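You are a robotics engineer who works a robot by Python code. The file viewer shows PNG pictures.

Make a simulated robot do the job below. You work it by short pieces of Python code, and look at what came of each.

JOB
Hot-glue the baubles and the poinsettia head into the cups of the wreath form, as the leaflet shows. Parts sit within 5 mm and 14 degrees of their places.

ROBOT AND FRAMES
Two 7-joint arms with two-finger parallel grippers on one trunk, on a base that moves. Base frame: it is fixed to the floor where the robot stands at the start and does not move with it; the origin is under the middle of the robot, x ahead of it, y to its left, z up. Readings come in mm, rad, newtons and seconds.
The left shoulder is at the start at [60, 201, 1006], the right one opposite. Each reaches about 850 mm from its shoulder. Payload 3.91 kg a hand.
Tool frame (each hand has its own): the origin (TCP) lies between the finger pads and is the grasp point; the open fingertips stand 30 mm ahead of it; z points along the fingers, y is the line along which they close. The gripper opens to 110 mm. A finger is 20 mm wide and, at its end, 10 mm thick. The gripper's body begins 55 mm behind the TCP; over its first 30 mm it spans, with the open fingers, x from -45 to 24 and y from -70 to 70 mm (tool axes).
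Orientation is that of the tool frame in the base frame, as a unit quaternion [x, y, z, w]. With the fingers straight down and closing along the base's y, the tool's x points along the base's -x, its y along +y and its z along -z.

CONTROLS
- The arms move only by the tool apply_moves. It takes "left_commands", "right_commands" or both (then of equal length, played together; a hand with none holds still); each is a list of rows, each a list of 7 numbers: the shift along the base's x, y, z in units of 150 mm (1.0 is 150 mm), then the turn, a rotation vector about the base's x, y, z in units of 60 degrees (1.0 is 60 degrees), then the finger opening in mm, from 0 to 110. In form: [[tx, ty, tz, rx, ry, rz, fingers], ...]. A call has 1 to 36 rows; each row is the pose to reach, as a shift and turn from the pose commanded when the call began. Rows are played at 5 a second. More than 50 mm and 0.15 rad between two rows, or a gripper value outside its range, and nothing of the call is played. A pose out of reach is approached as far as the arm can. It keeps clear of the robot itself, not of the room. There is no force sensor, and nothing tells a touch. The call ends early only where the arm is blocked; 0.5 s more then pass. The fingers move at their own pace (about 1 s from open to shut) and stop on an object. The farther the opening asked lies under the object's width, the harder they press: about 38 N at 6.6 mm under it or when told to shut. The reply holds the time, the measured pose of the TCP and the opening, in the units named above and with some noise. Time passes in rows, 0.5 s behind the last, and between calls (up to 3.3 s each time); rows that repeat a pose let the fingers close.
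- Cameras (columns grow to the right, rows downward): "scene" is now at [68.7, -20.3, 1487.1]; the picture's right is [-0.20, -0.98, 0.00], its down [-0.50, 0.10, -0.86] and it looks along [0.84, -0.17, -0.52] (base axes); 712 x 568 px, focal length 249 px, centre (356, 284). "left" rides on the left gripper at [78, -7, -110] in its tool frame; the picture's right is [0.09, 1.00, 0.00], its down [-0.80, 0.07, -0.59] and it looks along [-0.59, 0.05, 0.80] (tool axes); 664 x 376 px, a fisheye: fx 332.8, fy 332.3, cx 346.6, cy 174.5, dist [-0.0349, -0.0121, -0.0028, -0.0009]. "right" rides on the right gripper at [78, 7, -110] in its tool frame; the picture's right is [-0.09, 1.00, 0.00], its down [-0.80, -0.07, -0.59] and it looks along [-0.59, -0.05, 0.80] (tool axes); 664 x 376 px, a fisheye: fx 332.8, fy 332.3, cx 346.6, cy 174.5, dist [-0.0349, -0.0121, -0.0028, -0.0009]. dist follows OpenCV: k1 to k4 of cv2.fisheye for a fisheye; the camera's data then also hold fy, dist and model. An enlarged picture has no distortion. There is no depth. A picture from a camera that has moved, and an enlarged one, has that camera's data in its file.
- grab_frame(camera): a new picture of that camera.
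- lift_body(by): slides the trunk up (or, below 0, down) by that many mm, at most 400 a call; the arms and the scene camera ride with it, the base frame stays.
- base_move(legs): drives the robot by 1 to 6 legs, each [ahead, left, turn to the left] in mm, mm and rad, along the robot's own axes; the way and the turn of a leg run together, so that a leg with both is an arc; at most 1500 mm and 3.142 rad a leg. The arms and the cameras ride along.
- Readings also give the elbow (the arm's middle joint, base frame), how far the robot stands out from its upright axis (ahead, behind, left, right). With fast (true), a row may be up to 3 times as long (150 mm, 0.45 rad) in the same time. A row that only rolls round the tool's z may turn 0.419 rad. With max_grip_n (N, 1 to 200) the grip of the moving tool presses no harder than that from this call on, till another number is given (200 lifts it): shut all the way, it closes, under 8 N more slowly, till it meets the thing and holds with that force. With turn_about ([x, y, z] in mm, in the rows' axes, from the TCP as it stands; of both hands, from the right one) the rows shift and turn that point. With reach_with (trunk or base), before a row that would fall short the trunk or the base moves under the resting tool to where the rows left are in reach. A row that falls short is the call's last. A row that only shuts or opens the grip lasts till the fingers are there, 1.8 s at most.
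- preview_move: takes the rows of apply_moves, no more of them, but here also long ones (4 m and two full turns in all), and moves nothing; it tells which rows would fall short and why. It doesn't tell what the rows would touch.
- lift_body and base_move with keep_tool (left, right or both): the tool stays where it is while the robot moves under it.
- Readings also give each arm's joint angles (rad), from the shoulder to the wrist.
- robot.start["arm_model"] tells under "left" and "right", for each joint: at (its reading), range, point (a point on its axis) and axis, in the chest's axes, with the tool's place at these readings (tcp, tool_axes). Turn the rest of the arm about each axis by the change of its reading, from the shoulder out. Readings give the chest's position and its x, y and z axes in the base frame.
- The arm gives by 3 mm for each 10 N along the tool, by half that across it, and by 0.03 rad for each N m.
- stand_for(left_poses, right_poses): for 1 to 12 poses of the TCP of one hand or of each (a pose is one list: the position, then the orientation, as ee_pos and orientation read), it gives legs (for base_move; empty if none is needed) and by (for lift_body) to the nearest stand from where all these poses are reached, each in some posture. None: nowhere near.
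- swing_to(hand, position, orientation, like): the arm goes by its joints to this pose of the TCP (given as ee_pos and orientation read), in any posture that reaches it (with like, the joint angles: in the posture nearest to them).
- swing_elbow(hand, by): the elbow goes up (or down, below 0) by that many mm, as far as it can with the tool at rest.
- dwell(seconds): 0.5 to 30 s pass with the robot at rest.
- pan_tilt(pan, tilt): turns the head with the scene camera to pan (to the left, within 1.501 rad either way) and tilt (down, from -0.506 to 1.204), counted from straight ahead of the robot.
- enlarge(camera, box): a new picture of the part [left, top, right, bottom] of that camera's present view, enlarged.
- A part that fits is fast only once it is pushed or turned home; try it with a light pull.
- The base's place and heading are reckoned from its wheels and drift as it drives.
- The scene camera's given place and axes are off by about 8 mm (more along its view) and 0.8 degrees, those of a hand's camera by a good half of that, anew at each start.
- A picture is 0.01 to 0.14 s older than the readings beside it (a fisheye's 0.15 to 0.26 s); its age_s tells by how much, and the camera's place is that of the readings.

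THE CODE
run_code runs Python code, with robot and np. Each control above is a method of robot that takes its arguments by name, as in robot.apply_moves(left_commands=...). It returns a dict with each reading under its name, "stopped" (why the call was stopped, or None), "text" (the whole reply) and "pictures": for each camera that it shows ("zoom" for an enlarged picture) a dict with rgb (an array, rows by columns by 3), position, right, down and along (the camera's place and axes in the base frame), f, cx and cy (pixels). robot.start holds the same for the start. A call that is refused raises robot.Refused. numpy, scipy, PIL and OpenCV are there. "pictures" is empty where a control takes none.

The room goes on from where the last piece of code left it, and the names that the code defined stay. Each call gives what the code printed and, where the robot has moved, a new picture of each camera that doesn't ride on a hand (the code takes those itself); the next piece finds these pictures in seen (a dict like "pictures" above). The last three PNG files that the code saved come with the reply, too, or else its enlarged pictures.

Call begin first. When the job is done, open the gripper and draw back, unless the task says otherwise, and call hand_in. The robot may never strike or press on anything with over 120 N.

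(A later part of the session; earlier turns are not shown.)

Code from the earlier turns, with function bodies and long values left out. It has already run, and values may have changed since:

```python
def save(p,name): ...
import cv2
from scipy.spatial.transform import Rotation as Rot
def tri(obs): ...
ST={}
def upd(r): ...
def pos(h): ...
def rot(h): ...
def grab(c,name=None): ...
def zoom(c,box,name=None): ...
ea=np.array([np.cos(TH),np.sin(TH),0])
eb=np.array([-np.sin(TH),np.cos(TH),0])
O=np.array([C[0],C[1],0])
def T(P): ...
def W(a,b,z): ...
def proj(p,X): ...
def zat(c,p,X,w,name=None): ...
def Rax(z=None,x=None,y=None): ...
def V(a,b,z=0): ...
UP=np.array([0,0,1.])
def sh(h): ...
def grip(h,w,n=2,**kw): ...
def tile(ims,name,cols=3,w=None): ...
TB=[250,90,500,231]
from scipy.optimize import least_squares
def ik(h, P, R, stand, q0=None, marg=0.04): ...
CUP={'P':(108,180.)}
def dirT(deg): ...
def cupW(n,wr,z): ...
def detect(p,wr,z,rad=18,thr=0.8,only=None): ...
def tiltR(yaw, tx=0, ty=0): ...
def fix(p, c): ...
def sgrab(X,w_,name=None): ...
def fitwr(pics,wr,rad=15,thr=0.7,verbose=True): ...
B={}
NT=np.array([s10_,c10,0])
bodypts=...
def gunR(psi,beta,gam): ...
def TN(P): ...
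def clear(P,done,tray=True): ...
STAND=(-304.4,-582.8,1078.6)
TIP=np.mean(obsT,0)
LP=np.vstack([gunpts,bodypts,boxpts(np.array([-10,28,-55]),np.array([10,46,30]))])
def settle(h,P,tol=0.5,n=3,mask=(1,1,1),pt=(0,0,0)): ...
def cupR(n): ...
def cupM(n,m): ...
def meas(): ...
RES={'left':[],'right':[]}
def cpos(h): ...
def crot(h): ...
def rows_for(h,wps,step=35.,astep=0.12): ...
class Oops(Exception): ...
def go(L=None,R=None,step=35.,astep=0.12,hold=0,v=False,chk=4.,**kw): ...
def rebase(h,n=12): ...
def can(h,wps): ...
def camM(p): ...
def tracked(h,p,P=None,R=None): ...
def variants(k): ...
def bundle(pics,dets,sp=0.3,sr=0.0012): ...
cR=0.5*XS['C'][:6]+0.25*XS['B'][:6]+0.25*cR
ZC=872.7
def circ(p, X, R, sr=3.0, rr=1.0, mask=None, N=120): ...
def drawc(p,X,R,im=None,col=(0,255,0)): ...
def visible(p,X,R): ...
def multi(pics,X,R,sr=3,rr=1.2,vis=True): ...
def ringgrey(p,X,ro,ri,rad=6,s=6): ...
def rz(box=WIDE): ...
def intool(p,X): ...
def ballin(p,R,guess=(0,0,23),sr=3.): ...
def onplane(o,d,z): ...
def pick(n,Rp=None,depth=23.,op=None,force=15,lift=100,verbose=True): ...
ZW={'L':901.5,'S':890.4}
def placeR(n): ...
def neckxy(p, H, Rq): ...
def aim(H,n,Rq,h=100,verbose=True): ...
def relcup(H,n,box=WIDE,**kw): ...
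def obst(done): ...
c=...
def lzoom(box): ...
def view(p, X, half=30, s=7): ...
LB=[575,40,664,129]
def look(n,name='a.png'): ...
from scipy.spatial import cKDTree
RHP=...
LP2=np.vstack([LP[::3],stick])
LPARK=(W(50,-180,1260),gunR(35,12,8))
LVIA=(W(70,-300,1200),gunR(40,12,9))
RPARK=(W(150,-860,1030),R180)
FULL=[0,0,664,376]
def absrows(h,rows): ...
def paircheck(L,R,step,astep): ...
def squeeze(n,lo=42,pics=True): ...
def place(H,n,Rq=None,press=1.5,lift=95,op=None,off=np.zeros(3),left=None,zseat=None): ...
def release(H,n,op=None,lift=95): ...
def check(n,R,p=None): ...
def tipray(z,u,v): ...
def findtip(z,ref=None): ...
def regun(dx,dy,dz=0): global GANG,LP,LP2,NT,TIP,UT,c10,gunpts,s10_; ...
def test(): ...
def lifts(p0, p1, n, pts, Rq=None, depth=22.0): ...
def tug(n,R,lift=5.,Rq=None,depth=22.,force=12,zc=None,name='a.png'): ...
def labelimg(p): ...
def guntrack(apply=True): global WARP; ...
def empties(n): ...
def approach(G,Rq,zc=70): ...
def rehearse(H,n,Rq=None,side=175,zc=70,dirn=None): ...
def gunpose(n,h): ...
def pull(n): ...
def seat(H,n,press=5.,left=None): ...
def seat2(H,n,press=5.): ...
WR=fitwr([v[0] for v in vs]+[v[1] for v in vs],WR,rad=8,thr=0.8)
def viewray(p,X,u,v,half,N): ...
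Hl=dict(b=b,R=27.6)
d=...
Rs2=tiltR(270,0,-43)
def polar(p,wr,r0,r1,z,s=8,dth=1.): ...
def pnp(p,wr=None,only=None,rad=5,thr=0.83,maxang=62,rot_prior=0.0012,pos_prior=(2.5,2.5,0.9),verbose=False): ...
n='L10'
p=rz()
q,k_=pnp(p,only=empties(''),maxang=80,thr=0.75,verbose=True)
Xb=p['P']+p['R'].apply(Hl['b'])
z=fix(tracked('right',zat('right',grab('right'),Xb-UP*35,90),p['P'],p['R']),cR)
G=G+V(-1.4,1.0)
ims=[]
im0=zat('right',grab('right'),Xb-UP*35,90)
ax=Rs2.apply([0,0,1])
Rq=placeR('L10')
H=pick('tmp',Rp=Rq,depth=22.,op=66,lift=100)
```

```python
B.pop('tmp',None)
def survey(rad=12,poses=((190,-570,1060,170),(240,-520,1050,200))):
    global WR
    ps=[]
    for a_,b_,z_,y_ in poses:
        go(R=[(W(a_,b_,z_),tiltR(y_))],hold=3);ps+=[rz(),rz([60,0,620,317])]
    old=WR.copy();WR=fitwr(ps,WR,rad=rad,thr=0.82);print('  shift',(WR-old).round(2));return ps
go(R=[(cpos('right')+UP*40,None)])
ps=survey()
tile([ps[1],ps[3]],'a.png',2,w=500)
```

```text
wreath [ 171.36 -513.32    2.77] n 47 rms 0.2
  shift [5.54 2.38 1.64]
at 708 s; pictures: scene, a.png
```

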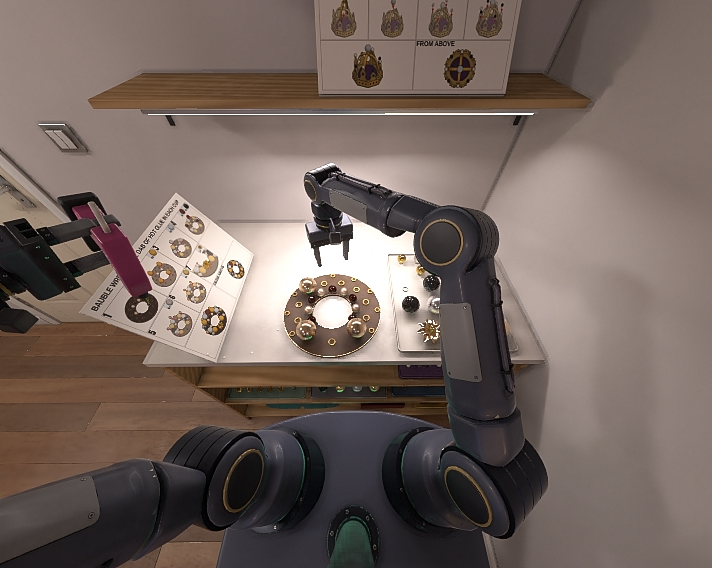

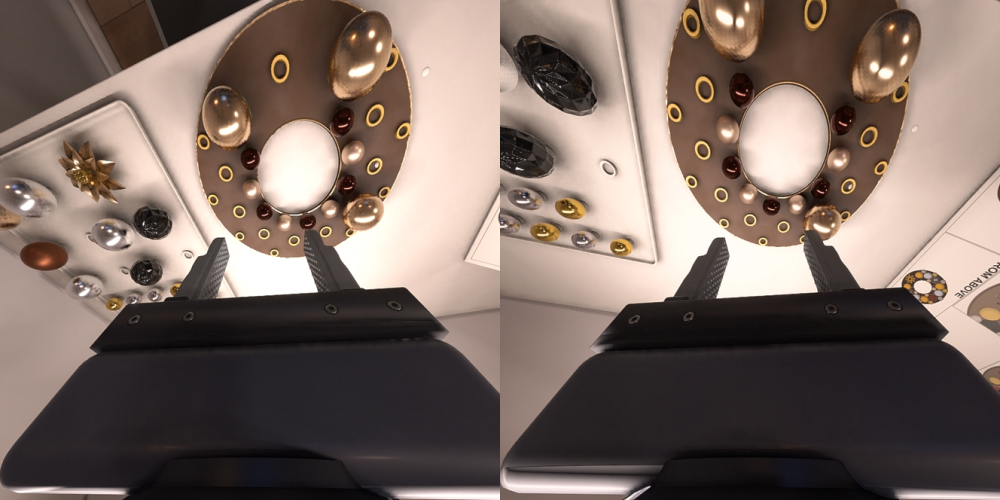

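```python
RES['left']=[]
for i in range(6): go(L=[(cpos('left')+UP*(3 if i%2==0 else -3),None)],hold=1,chk=12)
rebase('left');go(L=[LPARK],hold=1)
def down(G,Rq): return [(G+UP*125,Rq,None,45),(G+UP*92,Rq,None,33),(G+UP*10,Rq,None,41)]
def hoveraim(H,n,G,Rq):
    go(R=down(G,Rq)[:2],hold=3,chk=6)
    p=rz();d=detect(p,WR,ZC,rad=6,thr=0.7,only=[n])
    if n not in d: save(p,'c.png');raise Oops('cup not seen')
    e=(d[n][2]-neckxy(p,H,Rq))*[1,1,0]
    print('  hover corr',T(O+e)[:2].round(1),'cup off model',T(O+d[n][2]-cupW(n,WR,ZC))[:2].round(1),'score',round(d[n][1],2))
    assert np.linalg.norm(e)<6
    return G+e,p
def lowerr(H,n,verbose=False):
    ps=[rz(),rz([60,0,620,317])];out=[]
    for p in ps:
        q,k_=pnp(p,only=empties(n),maxang=50,verbose=verbose)
        if k_: out.append((T(O+q['position']+camM(q)@(camM(p).T@(neckxy(p,H,None)-p['position']))-cupW(n,WR,0)),k_))
    return out[0] if out else (None,0)
def rehearse(H,n,Rq=None,zs=None):
    Rq=placeR(n) if Rq is None else Rq; G=cupW(n,WR,zs or ZW[n[0]])-Rq.apply(H['b'])
    gpts=np.vstack([g_[0]+g_[1].apply(LP2) for g_ in (gunpose(n,0),gunpose(n,40),gunpose(n,85))])
    for side in range(130,450,10):
        SB=G-eb*side+UP*125;c=cKDTree(SB+Rq.apply(RHP)).query(gpts)[0].min()
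        if c>75: break
    go(R=[(SB,Rq)],hold=1,step=45)
    G,p=hoveraim(H,n,G,Rq)
    go(R=down(G,Rq)[2:],hold=3)
    e,k_=lowerr(H,n,True);print('  rehearsal side',side,'low',None if e is None else e.round(1),k_)
    if k_ and np.hypot(e[0],e[1])<2.5: G=G-V(e[0],e[1])*0.6
    go(R=[(G+UP*30,Rq,None,20),(G+UP*125,Rq,None,45),(SB,Rq,None,45)])
    H.update(Gs=G,Rq=Rq,SB=SB);return p
def exitpath(n):
    P_,R_=gunpose(n,0);out=-R_.apply(NT)
    return [(P_+out*12,R_,None,12),(P_+out*30+UP*10,R_,None,30),(P_+out*30+UP*55,R_,None,46),LVIA,LPARK]
def planseat(H,n,press=1.5):
    G,Rq=H['Gs'],H['Rq'];Lw=exitpath(n)
    for dl in range(0,16):
        R_=[(None,None)]*dl+down(G,Rq)+[(G+UP*6.5,Rq),(G-UP*press,Rq,None,2.7)];c=paircheck(Lw,R_,48,0.14)
        if c>65: break
    assert c>65,c
    return Lw,R_
def ishome(H,n):
    lag=RES['right'][-1][2];b,sc=ballin(rz(),H['R'],H['b'],sr=3);slip=b-H['b'];e,k_=lowerr(H,n)
    ok=lag-min(slip[2],0)<4.3
    print('  seat t',ST['time_s'],'lag',round(lag,1),'slip',slip.round(1),'cam',None if e is None else (e+[0,0,H['R']+4]).round(1),k_,'HOME' if ok else 'BLOCKED');return ok
def seat(H,n,plan,press=5.,hold=15):
    go(L=plan[0],R=plan[1],step=48,astep=0.14,hold=0,chk=12)
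    Rq=H['Rq']
    if not ishome(H,n):
        G=H['Gs'];go(R=[(G+UP*12,Rq,None,12)],chk=9);G,p=hoveraim(H,n,G,Rq);H['Gs']=G
        go(R=down(G,Rq)[2:]+[(G+UP*6.5,Rq),(G-UP*1.5,Rq,None,2.7)],chk=12)
        if not ishome(H,n): go(R=[(G+UP*10,Rq)],chk=9);raise Oops('blocked twice')
    go(R=[(H['Gs']-UP*press,Rq,None,2.)],chk=14);print('  press lag',RES['right'][-1][2].round(1))
    upd(robot.dwell(seconds=hold))
def togun(n,h=1.5):
    go(L=[LVIA,gunpose(n,85)],step=45,chk=6);go(L=[gunpose(n,25)+(None,20),gunpose(n,h)+(None,8)],hold=2)
DONE=['L1','L4','L10']
n='L7'
H=pick('g4');sh('right');B.pop('g4')
p=rehearse(H,n);plan=planseat(H,n);print(len(rows_for('left',plan[0],48,.14)[0]),len(rows_for('right',plan[1],48,.14)[0]))
togun(n,4)
ims,ps=look(n,None);tile(ims[:2]+[cv2.resize(p['rgb'],(420,420))],'a.png',3);print(RES['left'][-1].round(3))
```

```text
left offset [-0.75  0.93 -0.42] [ 0.0063 -0.003   0.0025] sd [0.5538 0.8524 0.564  0.     0.     0.    ]
g4 hover [  92.  -996.6  897.6] moved [ 0.9 -2.3] R 27.65 score 0.72
  at grasp [ 0.02  1.31 23.67] [ 0.4   1.34 23.  ] 0.72
  at grasp [ 0.01  1.01 23.65] [ 0.37  1.04 23.  ] 0.7
  at grasp [ 0.01 -0.2  22.7 ] [-0.15 -0.21 23.  ] 0.71
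  closed 54.6 [ 0.75  0.02 21.37] lifted [ 0.71 -0.03 21.34] 0.76
right t 721.7 T [  91.5 -997.3 1022. ] grip 54.6 elbowT [-173. -926. 1377.] j [0.422, 0.23, 0.002, 1.726, -0.361, 1.066, -0.265]
  hover corr [ 1.9 -0.9] cup off model [ 0.8 -0.7] score 0.93
     {'L8': (6, 0.97, [0.9, 0.3]), 'S7': (15, 0.88, [1.0, 0.1])}
     {'L8': (6, 0.96, [0.9, 0.2]), 'L9': (20, 0.97, [0.9, 0.3]), 'S7': (15, 0.94, [1.1, 0.0]), 'S8': (12, 0.95, [0.9, 0.2])}
  rehearsal side 220 low [  1.   -1.5 879.4] 2
Traceback (most recent call last):
  File "code109", line 61, in <module>
    p=rehearse(H,n);plan=planseat(H,n);print(len(rows_for('left',plan[0],48,.14)[0]),len(rows_for('right',plan[1],48,.14)[0]))
                         ~~~~~~~~^^^^^
  File "code109", line 41, in planseat
    assert c>65,c
           ^^^^
AssertionError: 0.29578861125614286
at 730 s; pictures: scene, 918_zoom.png, 920_zoom.png, 921_zoom.png
```

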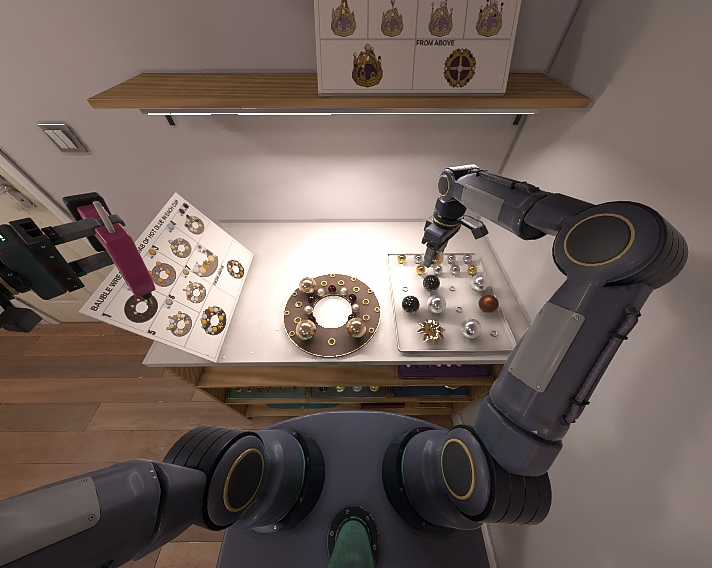

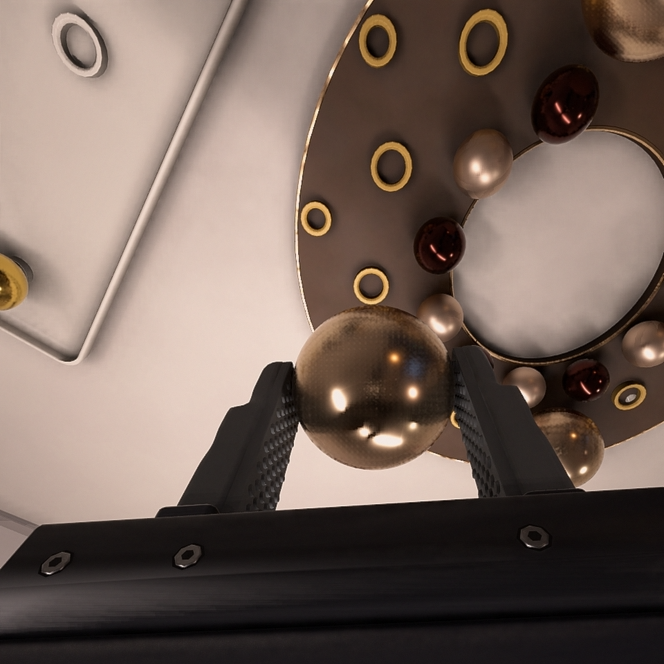

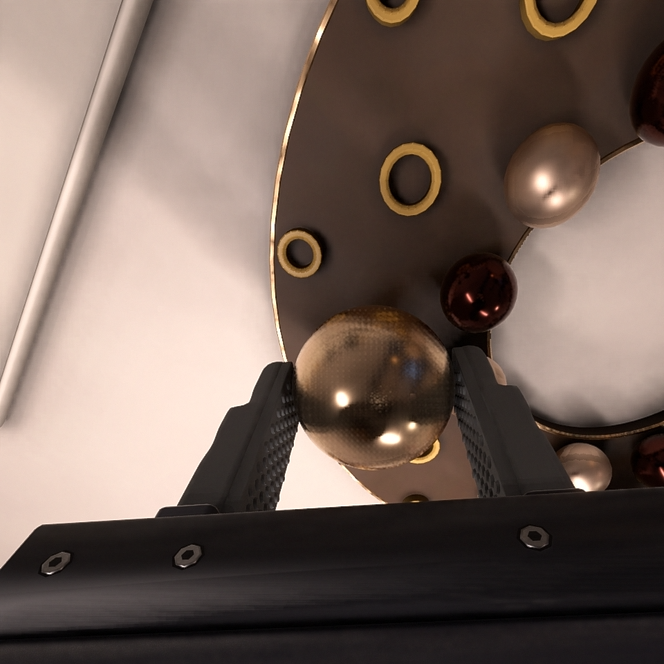

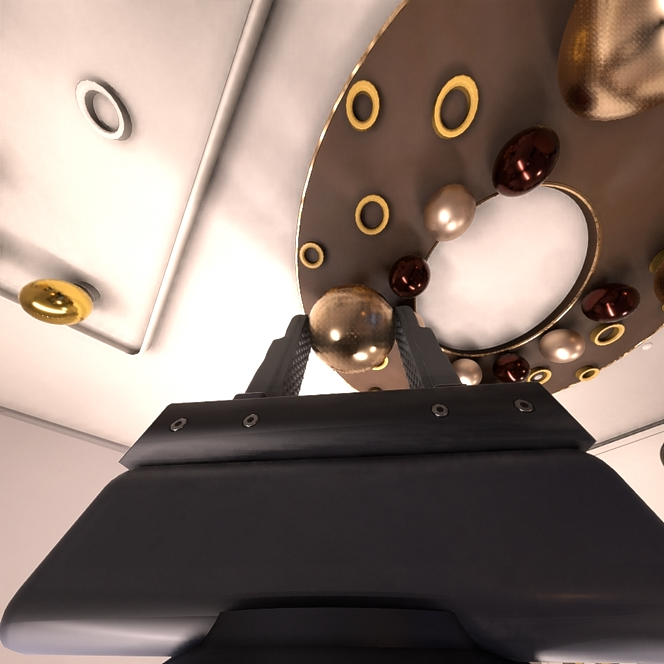

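```python
H['Gs']=H['Gs']-V(1.0,-1.5)*0.4
def togun(n,h=1.5):
    go(L=[LVIA,gunpose(n,85)],step=45,chk=8);go(L=[gunpose(n,25)+(None,20),gunpose(n,14)+(None,8)],hold=1)
    P_,R_=gunpose(n,h);e=Rot.from_rotvec(RES['left'][-1][3:]).apply(R_.apply(TIP))-R_.apply(TIP)
    go(L=[(P_-e,R_,None,6)],hold=2);return e
print(togun(n,4).round(1));plan=planseat(H,n);print(len(rows_for('left',plan[0],48,.14)[0]),len(rows_for('right',plan[1],48,.14)[0]))
print([round(clear(a+b.apply(LP),DONE,False)[0]) for a,b in absrows('left',rows_for('left',plan[0],48,0.14)[0])[:8]])
ims,ps=look(n,None);tile(ims[:2],'a.png',3);print(RES['left'][-1].round(3));sh('left')
```

```text
[-0.  -0.5  0.1]
14 16
[32, 48, 84, 87, 108, 116, 109, 116]
[ 1.057 -0.781 -0.003 -0.004  0.     0.001]
left t 736.1 T [ 279.  -592.8 1003.6] grip 56.6 elbowT [ -13. -430. 1324.] j [-0.499, 0.89, -0.466, 1.873, -0.74, -0.976, 1.499]
at 736 s; pictures: scene, a.png
```

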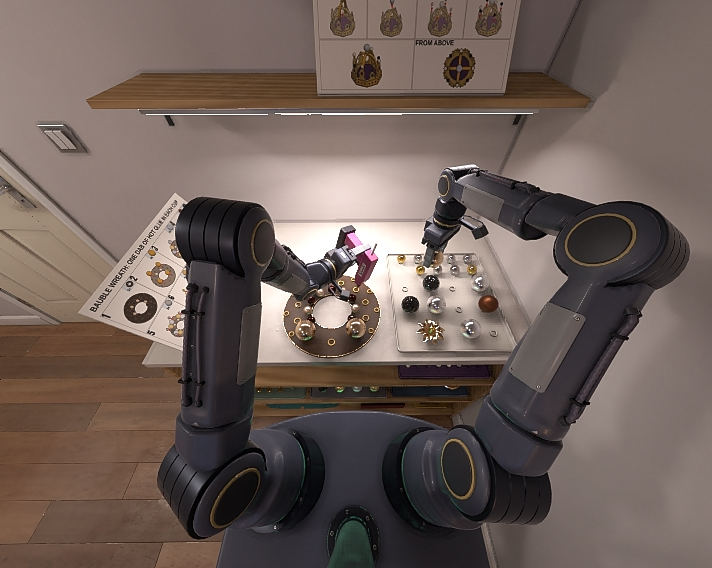

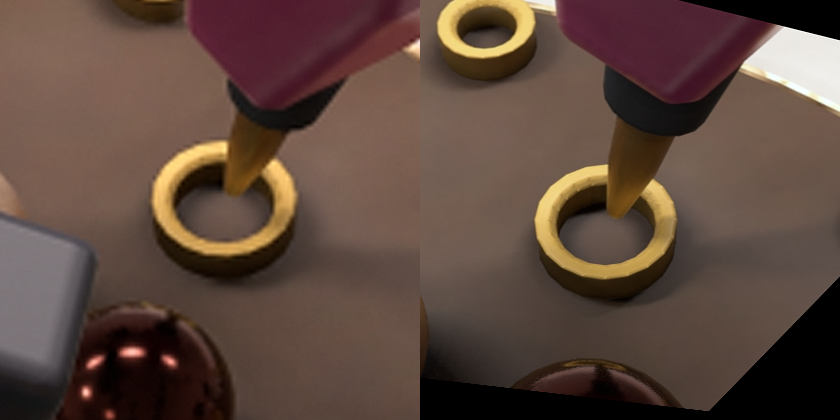

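```python
def pull(n):
    w1=grip('left',40,1,max_grip_n=200);t1=ST['time_s']
    if w1>54.4: w1=grip('left',40,1)
    im=lzoom(LB)
    c=round(w1+3.8,1); w2=grip('left',c,1)
    for i in range(3):
        if w2>=c-0.3: break
        upd(robot.dwell(seconds=0.5));w2=ST['left_grip_width']
    print('  pull: squeezed',w1,'t',t1,'asked',c,'now',w2,'t',ST['time_s'])
    if not(c-0.3<=w2<60.5): raise Oops('trigger/grip state')
    return [view(lzoom(LB),cupW(n,WR,ZC)),cv2.resize(zoom('left',TB)['rgb'][180:600,200:620],(420,420))]
go(L=[(cpos('left')+V(0.7,1.4,-2),None)],hold=1)
plan=planseat(H,n)
ims=pull(n)
seat(H,n,plan)
ims.append(cv2.resize(release(H,n),(420,420)))
guntrack();tile(ims,'a.png',3)
```

```text
pull: squeezed 52.5 t 737.9 asked 56.3 now 57.7 t 738.7
  seat t 742.9 lag 1.7 slip [-0.1  0.1 -0.3] cam [  0.3   0.1 901.7] 2 HOME
  press lag 5.1
  released, moved [ 0.2  0.6 -1.6]
  check L7 off [ 2.2  1.2 -2.3] on plane [1.6 0.7] cups 7 score 0.77
Traceback (most recent call last):
  File "code111", line 18, in <module>
    guntrack();tile(ims,'a.png',3)
    ~~~~~~~~^^
  File "code91", line 17, in guntrack
    cc,w2=cv2.findTransformECC(a[y0:y1,x0:x1],b,w2,cv2.MOTION_EUCLIDEAN,(3,100,1e-6),None,1)
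          ~~~~~~~~~~~~~~~~~~~~^^^^^^^^^^^^^^^^^^^^^^^^^^^^^^^^^^^^^^^^^^^^^^^^^^^^^^^^^^^^^^
cv2.error: OpenCV(4.12.0) /io/opencv/modules/video/src/ecc.cpp:589: error: (-7:Iterations do not converge) The algorithm stopped before its convergence. The correlation is going to be minimized. Images may be uncorrelated or non-overlapped in function 'findTransformECC'
at 762 s; pictures: scene, 942_zoom.png, 947_zoom.png, 949_zoom.png
```

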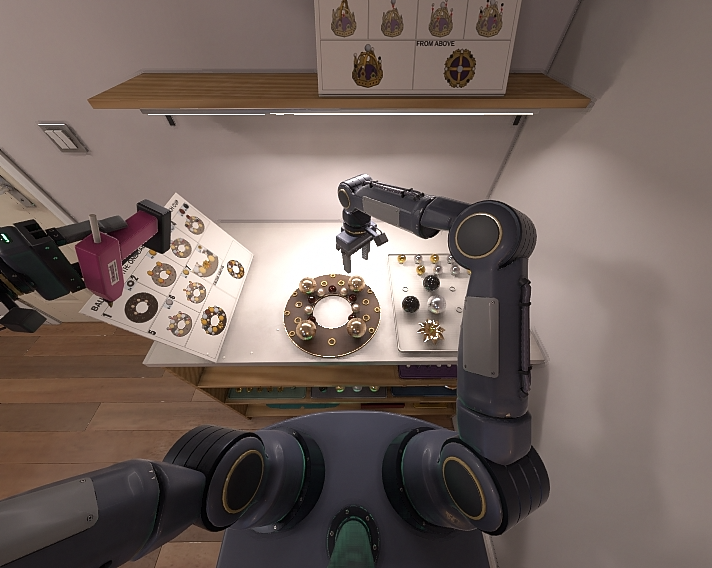

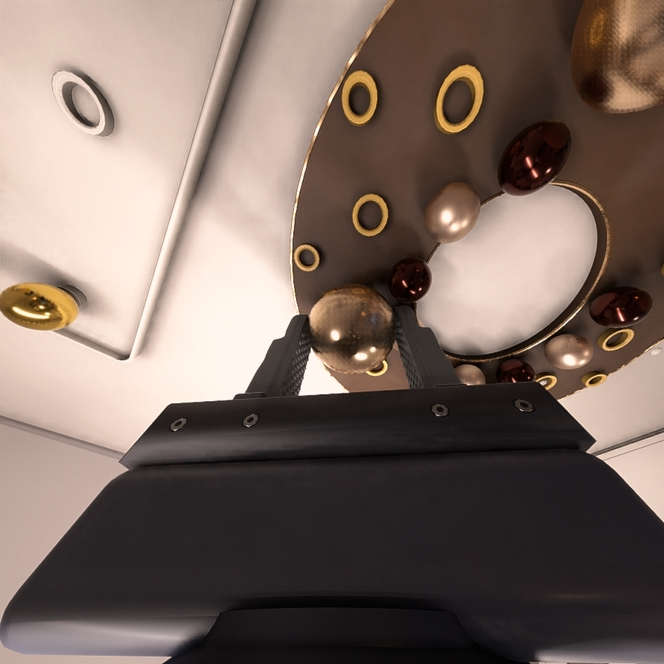

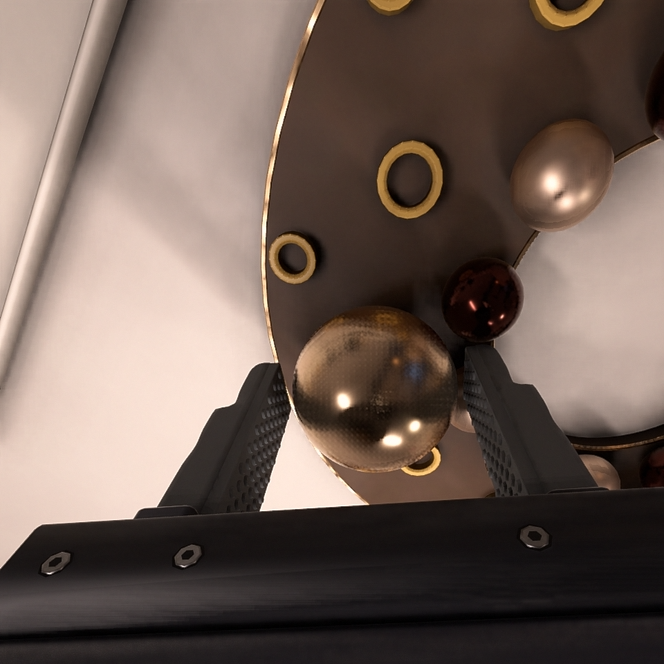

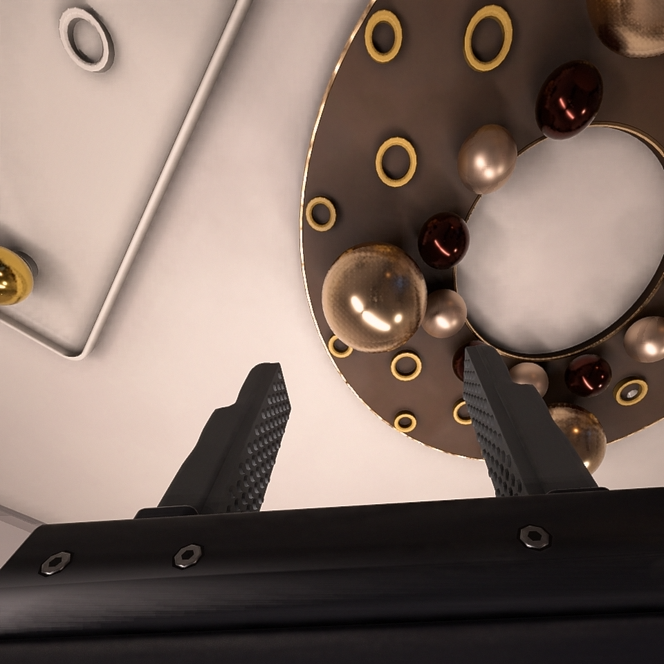

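```python
l=grab('left');lf=zoom('left',FULL);sh('left')
s=sgrab(cpos('left'),200)
tile([lf,s],'a.png',2);tile(ims,'b.png',3)
```

```text
left t 761.6 T [  52.4 -181.5 1257.1] grip 57.7 elbowT [-353. -253. 1374.] j [-0.175, -0.33, -0.904, 1.789, -2.248, -1.246, 2.651]
at 762 s; pictures: a.png, b.png
```

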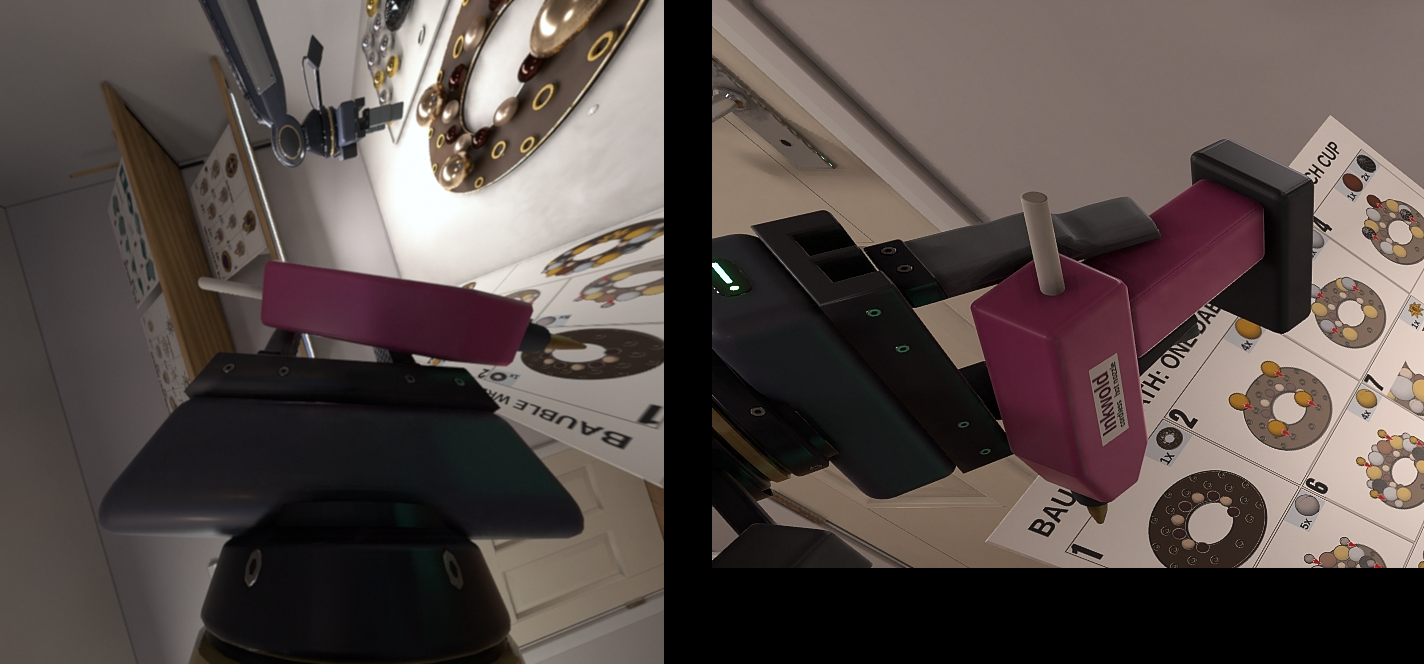

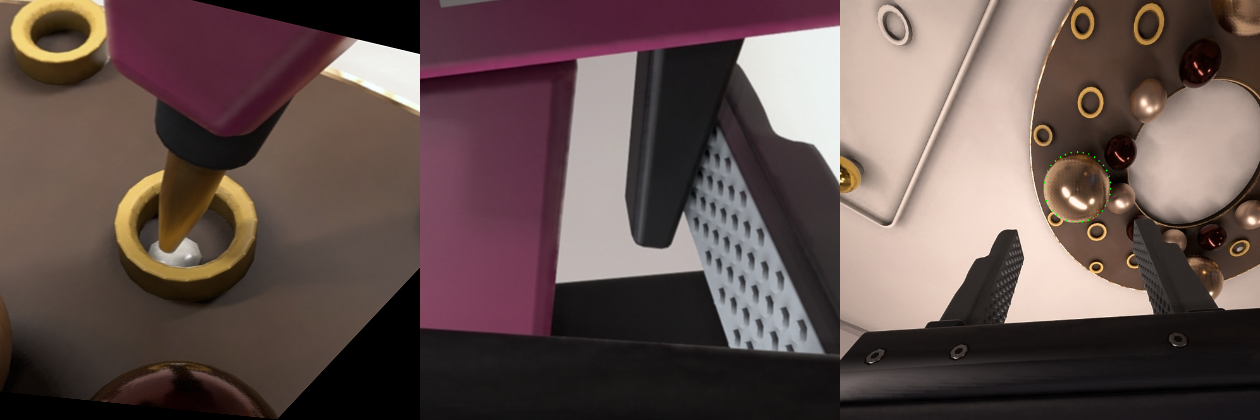

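```python
print(grip('left',54.5,1,max_grip_n=9));upd(robot.dwell(seconds=0.5));print(ST['left_grip_width'])
lf2=zoom('left',FULL)
go(R=[(W(200,-760,1060),tiltR(250,0,-20))])
tile([lf,lf2,zoom('left',[250,90,500,231])],'a.png',3,w=440)
```

```text
56.2
56.2
at 765 s; pictures: scene, a.png
```

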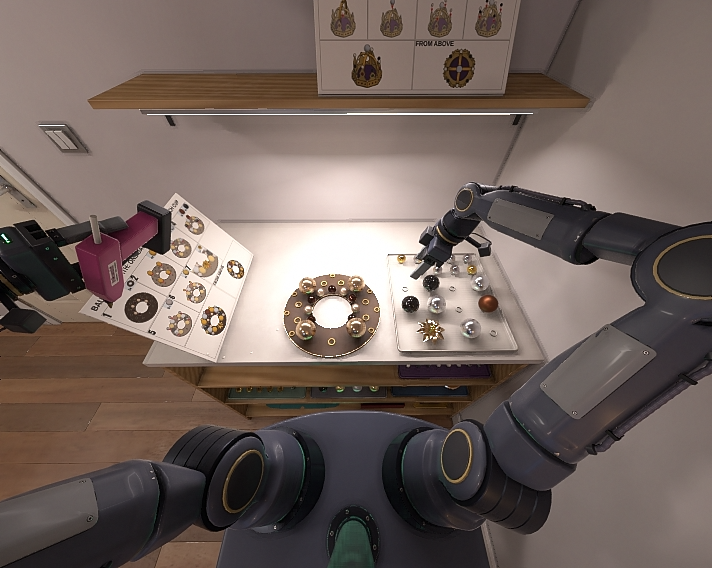

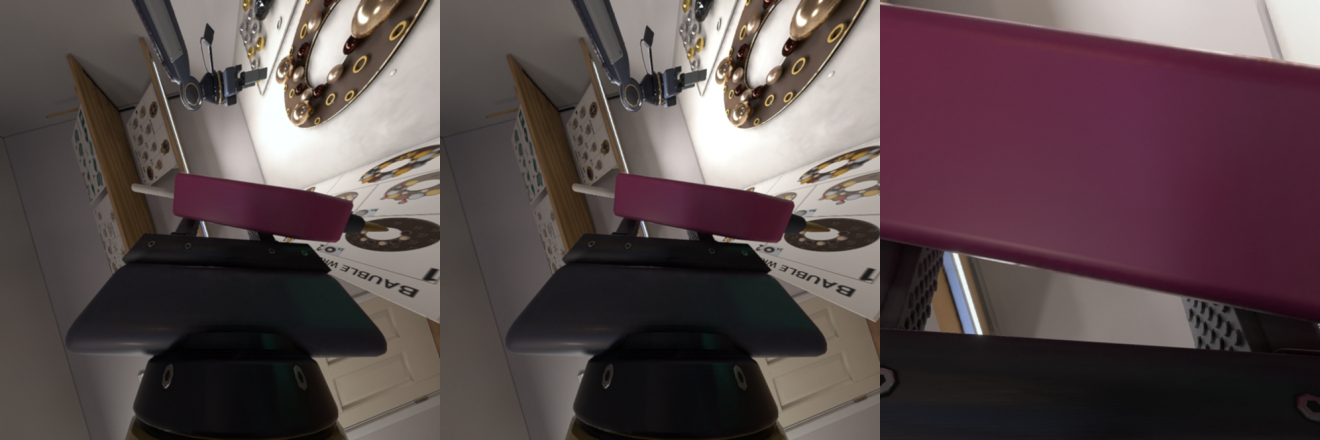

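```python
s1_=sgrab(cpos('left')-UP*20,110);s2_=sgrab(W(40,-200,880),130)
r1=fix(zoom('right',FULL),cR);u,v=proj(r1,cpos('left'));print(u,v)
tile([s1_,s2_],'a.png',2);save(r1,'b.png')
```

```text
477.81430614181846 483.7134155810617
at 765 s; pictures: a.png, b.png
```

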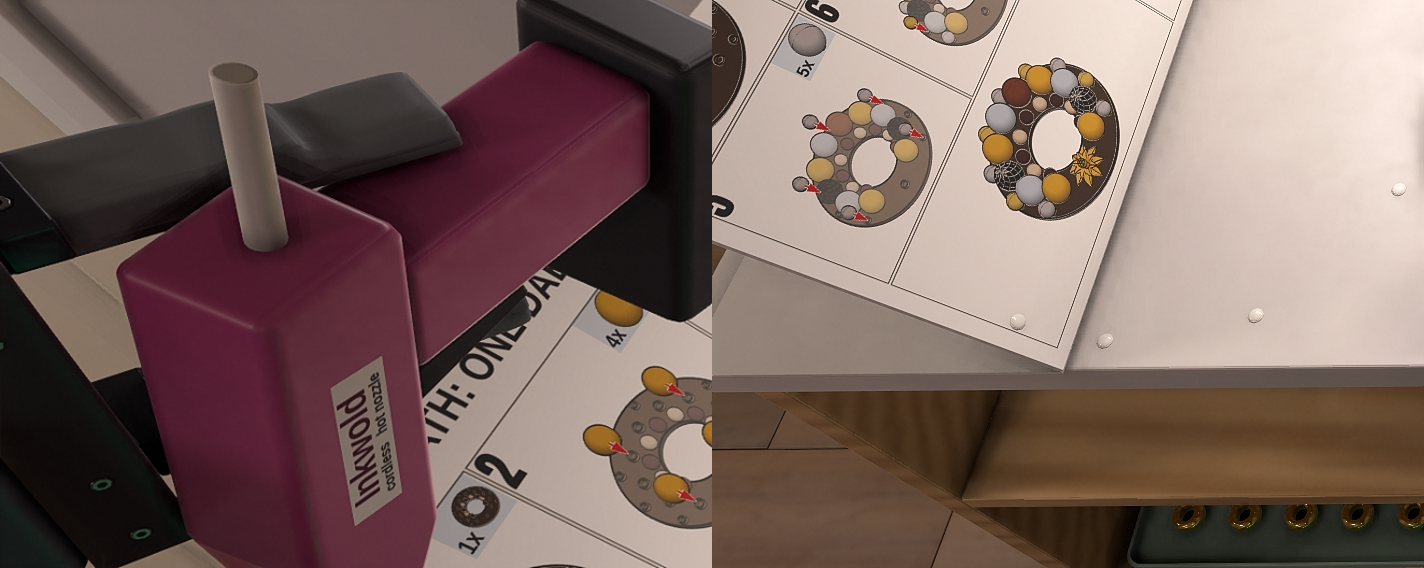

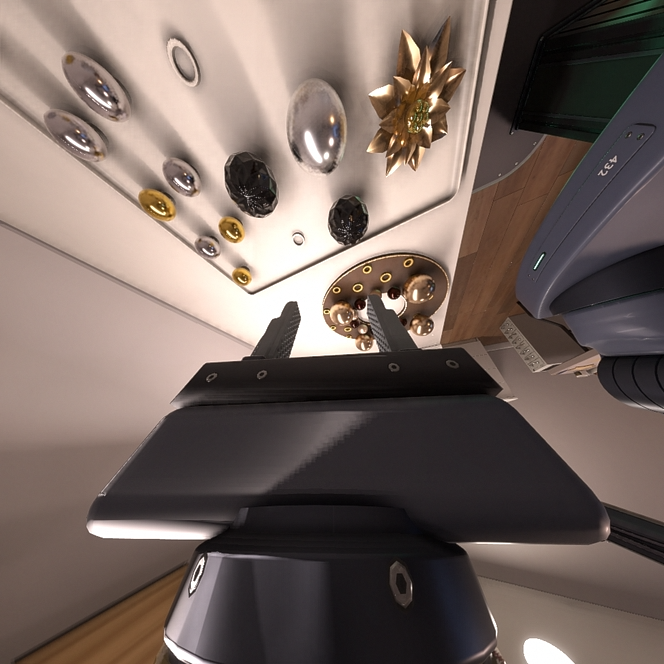

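```python
wp=[(W(150,-620,1150),Rax(z=V(0,0.7,-0.7),x=-ea)),(W(110,-480,1230),Rax(z=V(0.15,1,-0.05),x=-ea))]
if can('right',wp):
    go(R=wp,hold=3,v=True)
    pr=grab('right');g1=fix(zat('right',pr,cpos('left')+V(10,0,-15),250),cR)
    gs=sgrab(cpos('left'),200)
    save(g1,'a.png');save(gs,'b.png')
```

```text
right t 769.6 T [ 111.5 -480.1 1228. ] grip 63.7 elbowT [ -75. -939. 1328.] j [0.344, 0.562, 1.023, 1.915, 1.299, 0.45, -0.585]
at 770 s; pictures: scene, a.png, b.png
```

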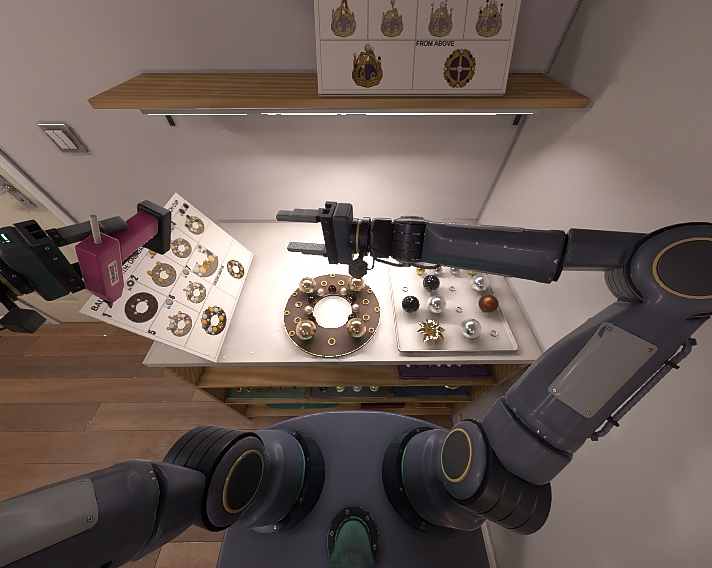

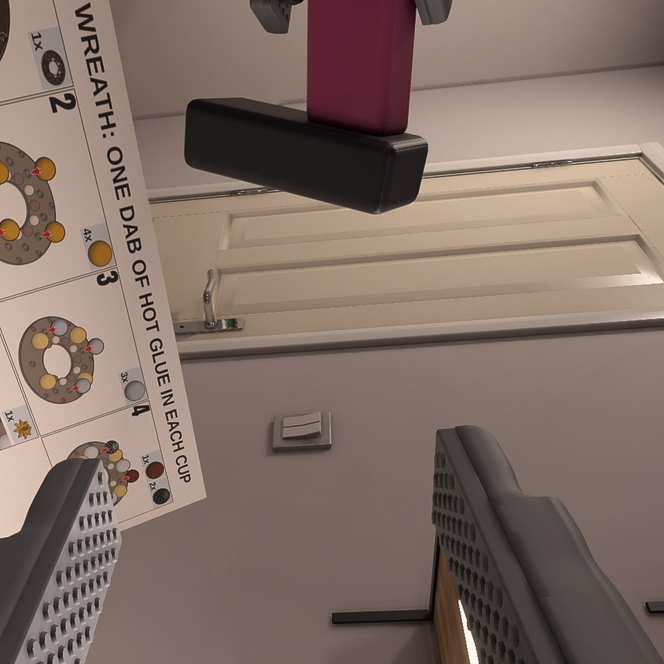

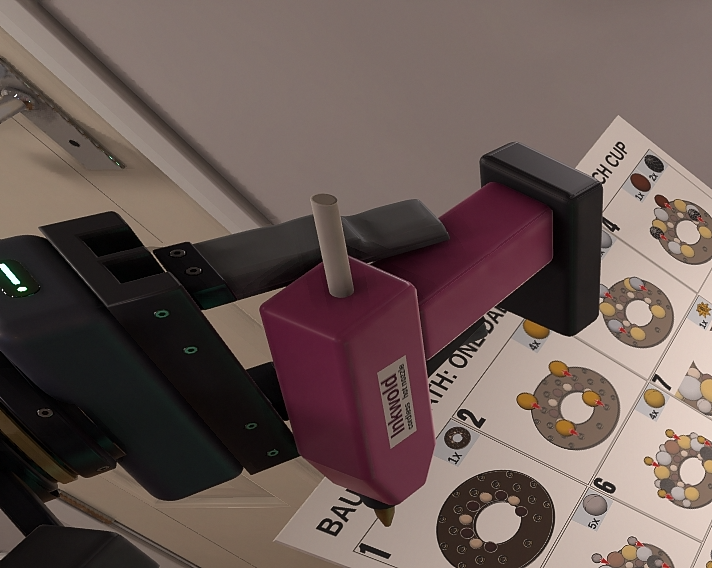

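```python
go(R=[(W(70,-470,1230),Rax(z=V(-0.3,1,-0.05),x=-ea))],hold=3)
g1=fix(zoom('right',[240,0,460,190]),cR);save(g1,'a.png')
```

```text
at 771 s; pictures: scene, a.png
```

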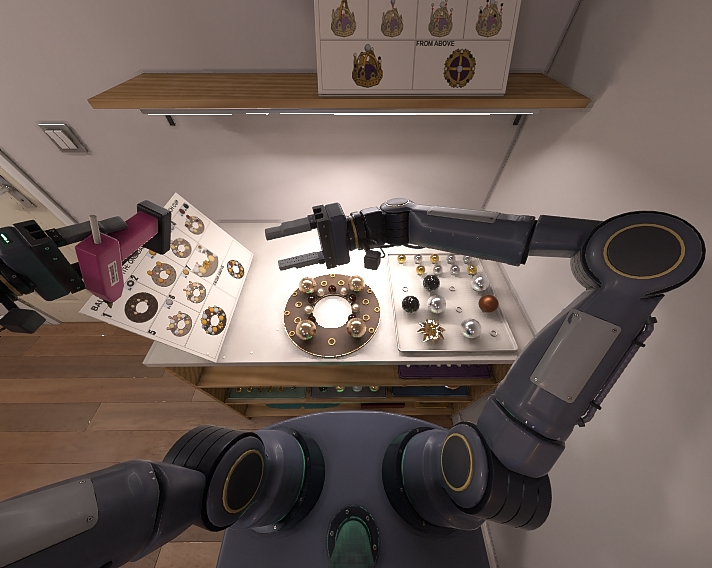

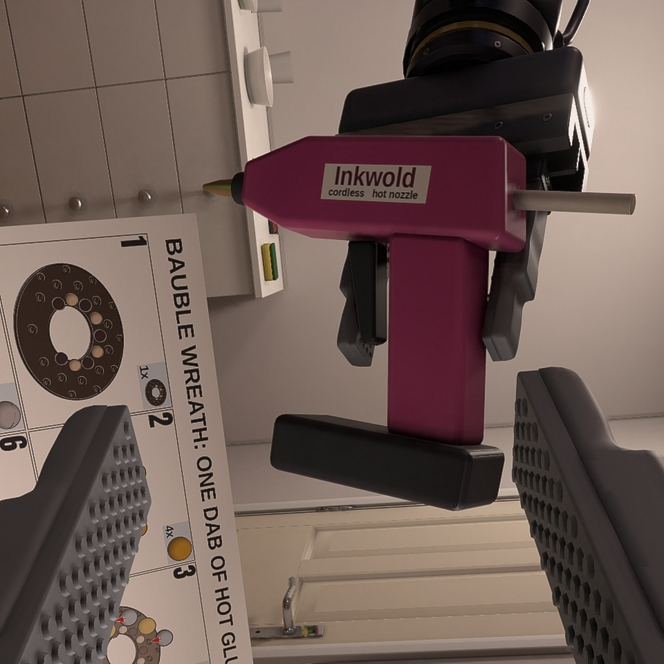

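```python
f_=lambda a,b:tri([(gs,*a),(g1,*b)])
tipW,e1=f_((387,525),(203,189));stkW,e2=f_((324,199),(633,204))
labs=[f_(a,b) for a,b in [((389,451),(326,164)),((415,433),(321,199)),((407,356),(427,203)),((378,372),(432,165))]]
bat=[f_(a,b) for a,b in [((600,181),(463,509)),((597,325),(272,466))]]
Pl_,Rl_=pos('left'),rot('left');it=lambda X:Rl_.inv().apply(X-Pl_)
print('tip',T(tipW).round(),it(tipW).round(1),e1,'stick',it(stkW).round(1),e2,np.linalg.norm(tipW-stkW))
for X,e in labs+bat: print(it(X).round(1),e)
gu_t=it(tipW)-it(stkW);gu_t/=np.linalg.norm(gu_t)
# battery bottom corners lie 129 below the barrel axis and 23 to the near side
for X,e in bat:
    r_=it(X)-it(tipW);print('u',round(r_@gu_t,1),'perp',(r_-gu_t*(r_@gu_t)).round(1),np.linalg.norm(r_-gu_t*(r_@gu_t)).round(1))
print(gu_t)
Xd=tipW.copy();Xd[2]=860;a=sgrab(Xd,90);Xd[2]=250;b=sgrab(Xd,120)
tile([a,b],'a.png',2,w=560);print(proj(a,[tipW[0],tipW[1],860]),proj(b,[tipW[0],tipW[1],250]),proj(b,[tipW[0],tipW[1],0]))
```

```text
tip [  -3. -138. 1149.] [ 31.3 115.6 -44.2] [2.4, 2.4] stick [ 32.6 -88.   -5.9] [2.5, 2.5] 207.2461873418692
[ 50.1  37.4 -30.3] [1.9, 1.9]
[ 44.2  40.  -18. ] [1.8, 1.8]
[ 45.4 -10.5  -7.7] [2.0, 2.0]
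[ 51.  -12.7 -20.1] [2.7, 2.7]
[ -1.8 -29.8 103.8] [1.5, 1.5]
[-0.5 65.5 85.6] [0.6, 0.6]
u -170.1 perp [-34.2  21.7 116.6] 123.4
u -73.0 perp [-32.2  21.7 116.3] 122.6
[-0.00626249  0.98274339 -0.18486809]
[353.51594896 295.58108176] [348.18413596 290.81901653] [430.09345162 349.10299411]
at 771 s; pictures: a.png
```

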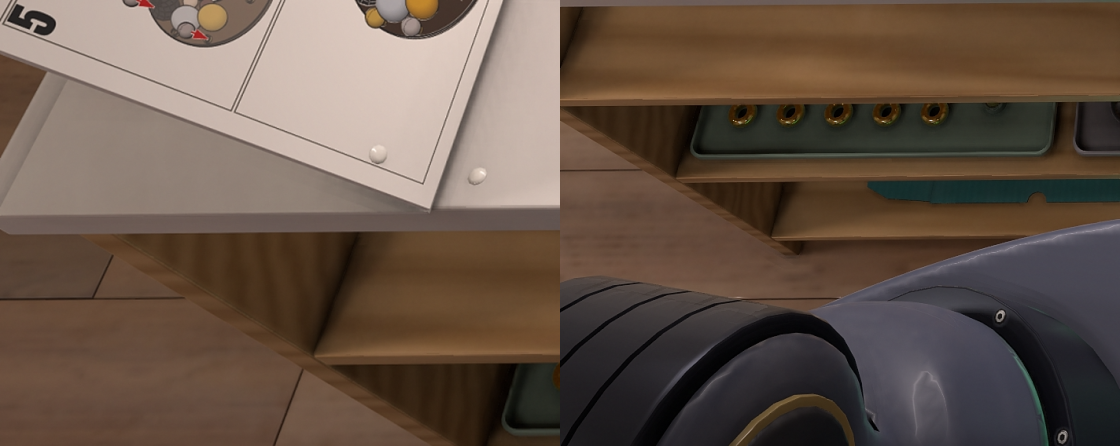

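```python
gup_t=np.array([0.42,-0.165,-0.89]);gup_t-=gu_t*(gup_t@gu_t);gup_t/=np.linalg.norm(gup_t)
tip_t=it(tipW)
def gunframe(u,up): return Rot.from_matrix(np.array([u,np.cross(up,u),up]).T)
def setpose(handle_ab,fw_deg,dz=0):
    fw=dirT(fw_deg);R=gunframe(fw,UP)*gunframe(gu_t,gup_t).inv()
    tipT=W(handle_ab[0],handle_ab[1],986+dz)+fw*125
    return tipT-R.apply(tip_t),R
go(R=[(W(150,-620,1150),Rax(z=V(0,0.7,-0.7),x=-ea)),RPARK])
for fw in (-90,-100,-115):
    P_,R_=setpose((290,-295),fw);print(fw,T(P_).round(),T(O+R_.apply([0,0,1])).round(2),ik('left',P_,R_,STAND),np.round(clear(P_+R_.apply(bodypts),DONE,False)))
    g_u=dirT(fw);Rh=Rax(z=np.cross(UP,g_u),y=g_u*np.cos(0.1745)-UP*np.sin(0.1745));Ph=W(290,-295,944)
    print('   regrip',ik('left',Ph,Rh,STAND),np.round(clear(Ph+Rh.apply(bodypts),DONE,False)))
    print('   ',can('left',[(W(150,-290,1200),None),(P_+UP*120,R_),(P_,R_)]),can('left',[(W(150,-290,1200),None),(P_+UP*120,R_),(Ph-Rh.apply([0,0,90])+UP*50,Rh),(Ph-Rh.apply([0,0,70]),Rh),(Ph,Rh)]))
```

```text
-90 [ 270. -298.  952.] [ 0.41  0.18 -0.89] (0.0, array([-0.51,  0.79, -0.84,  1.67,  0.17,  0.38,  2.96]), array([ -36., -411., 1342.]), array([ 186., -336., 1135.])) [65. 94.]
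   regrip (0.0, array([ 0.18,  0.94, -0.23,  1.94, -0.32, -1.37,  2.87]), array([  23., -267., 1249.]), array([  85., -295.,  944.])) [43. 35.]
    True True
-100 [ 270. -295.  952.] [ 0.44  0.11 -0.89] (0.0, array([-0.32,  0.68, -0.58,  1.68, -0.11,  0.35,  2.96]), array([ -45., -353., 1349.]), array([ 180., -318., 1135.])) [77. 82.]
   regrip (0.0, array([ 0.27,  0.92, -0.23,  1.9 , -0.59, -1.33,  2.96]), array([  14., -245., 1247.]), array([  88., -259.,  944.])) [55. 17.]
    True True
-115 [ 271. -290.  952.] [ 0.45 -0.01 -0.89] (0.0, array([ 0.14,  0.59, -0.03,  1.67, -0.55,  0.41,  2.96]), array([ -60., -260., 1335.]), array([ 178., -288., 1135.])) [91. 66.]
   regrip (0.0, array([ 0.77,  0.93,  0.31,  1.77, -1.17, -0.99,  2.96]), array([ -52., -134., 1204.]), array([ 104., -208.,  944.])) [ 77. -24.]
no reach: left hand would fall short: row 3 (row 3: joint 7 at its end (1 is at the shoulder); short by 42.0 mm and 0.506 rad; another posture of the arm reaches the last
no reach: left hand would fall short: row 3 (row 3: joint 7 at its end (1 is at the shoulder); short by 42.0 mm and 0.506 rad; another posture of the arm reaches the last
    False False
at 775 s; pictures: scene
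```

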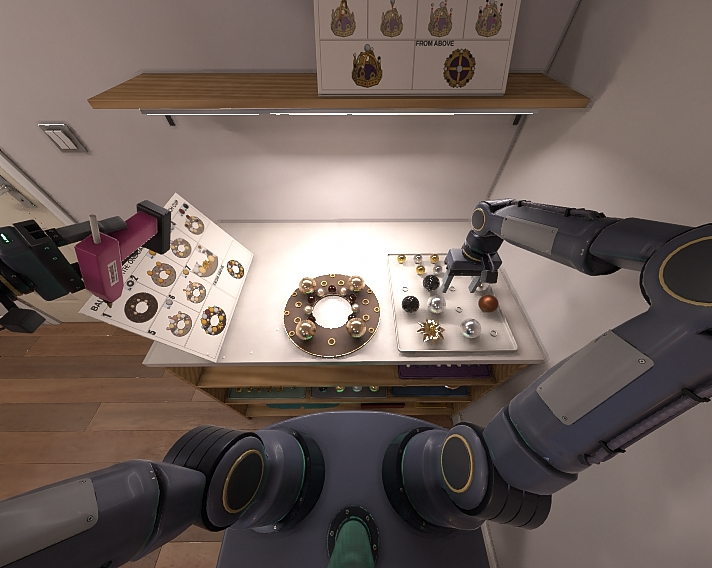

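```python
P_,R_=setpose((290,-298),-90)
go(L=[(W(90,-240,1240),None)],step=15,hold=2)
a=sgrab(W(60,-260,880),130)
go(L=[(W(200,-300,1170),None)],step=20)
go(L=[(P_+UP*110,R_)],step=20,astep=0.07,hold=2,v=True,chk=8)
print(RES['left'][-1].round(3))
b=sgrab(P_+UP*60,140);tile([a,b],'a.png',2);c=zoom('left',FULL);tile([lf2,c],'b.png',2,w=440)
```

```text
Traceback (most recent call last):
  File "code119", line 6, in <module>
    go(L=[(P_+UP*110,R_)],step=20,astep=0.07,hold=2,v=True,chk=8)
    ~~^^^^^^^^^^^^^^^^^^^^^^^^^^^^^^^^^^^^^^^^^^^^^^^^^^^^^^^^^^^
  File "code64", line 22, in go
    n=max(len(r_) for r_ in rw.values())+hold; assert n<=36,n
                                                      ^^^^^
AssertionError: 37
at 779 s; pictures: scene, 991_zoom.png
```

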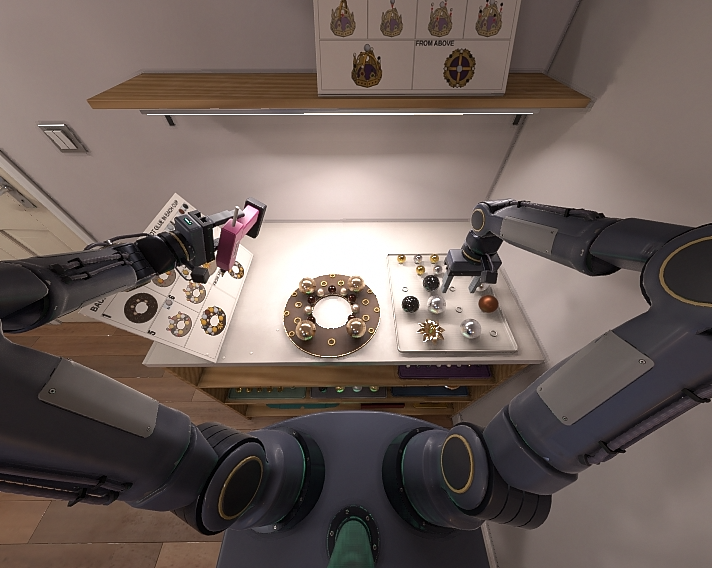

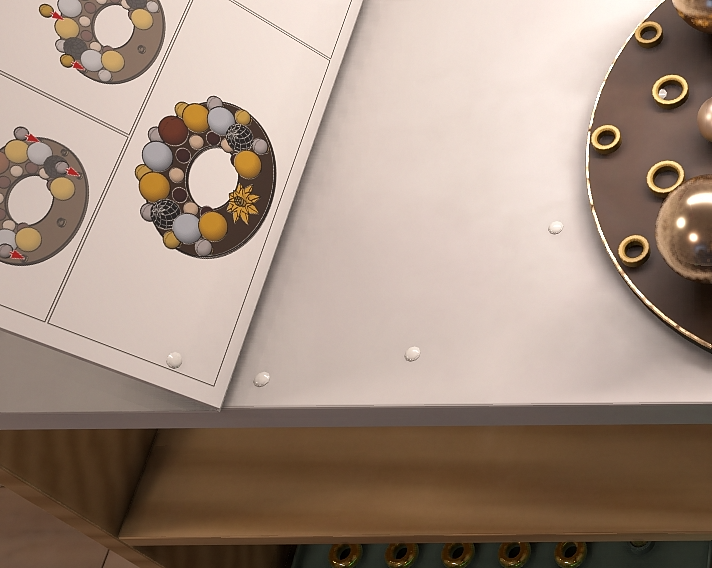

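```python
bd=crot('left').apply(-gup_t);fw0=np.degrees(np.arctan2(-bd@eb,-bd@ea));print(fw0,bd[2])
_,Ra=setpose((290,-298),fw0%360);_,Rb=setpose((290,-298),(fw0%360+270)/2)
w1=[(W(220,-330,1130),Ra)];w2=[(W(240,-320,1100),Rb),(P_+UP*110,R_)]
if can('left',w1+w2):
    go(L=w1,step=20,astep=0.07,hold=1,v=True,chk=8)
    c1=zoom('left',FULL)
    go(L=w2,step=20,astep=0.08,hold=2,v=True,chk=8)
    print(RES['left'][-1].round(3))
    b=sgrab(P_+UP*60,140,'a.png');c=zoom('left',FULL);tile([lf2,c1,c],'b.png',3,w=440)
```

```text
172.5032291140122 -0.21182010025816891
no reach: left hand would fall short: row 1, 2, 3, 4 (row 1: joint 7 at its end (1 is at the shoulder); short by 4.0 mm and 0.087 rad; another posture of the arm reaches
at 779 s; pictures: scene
```

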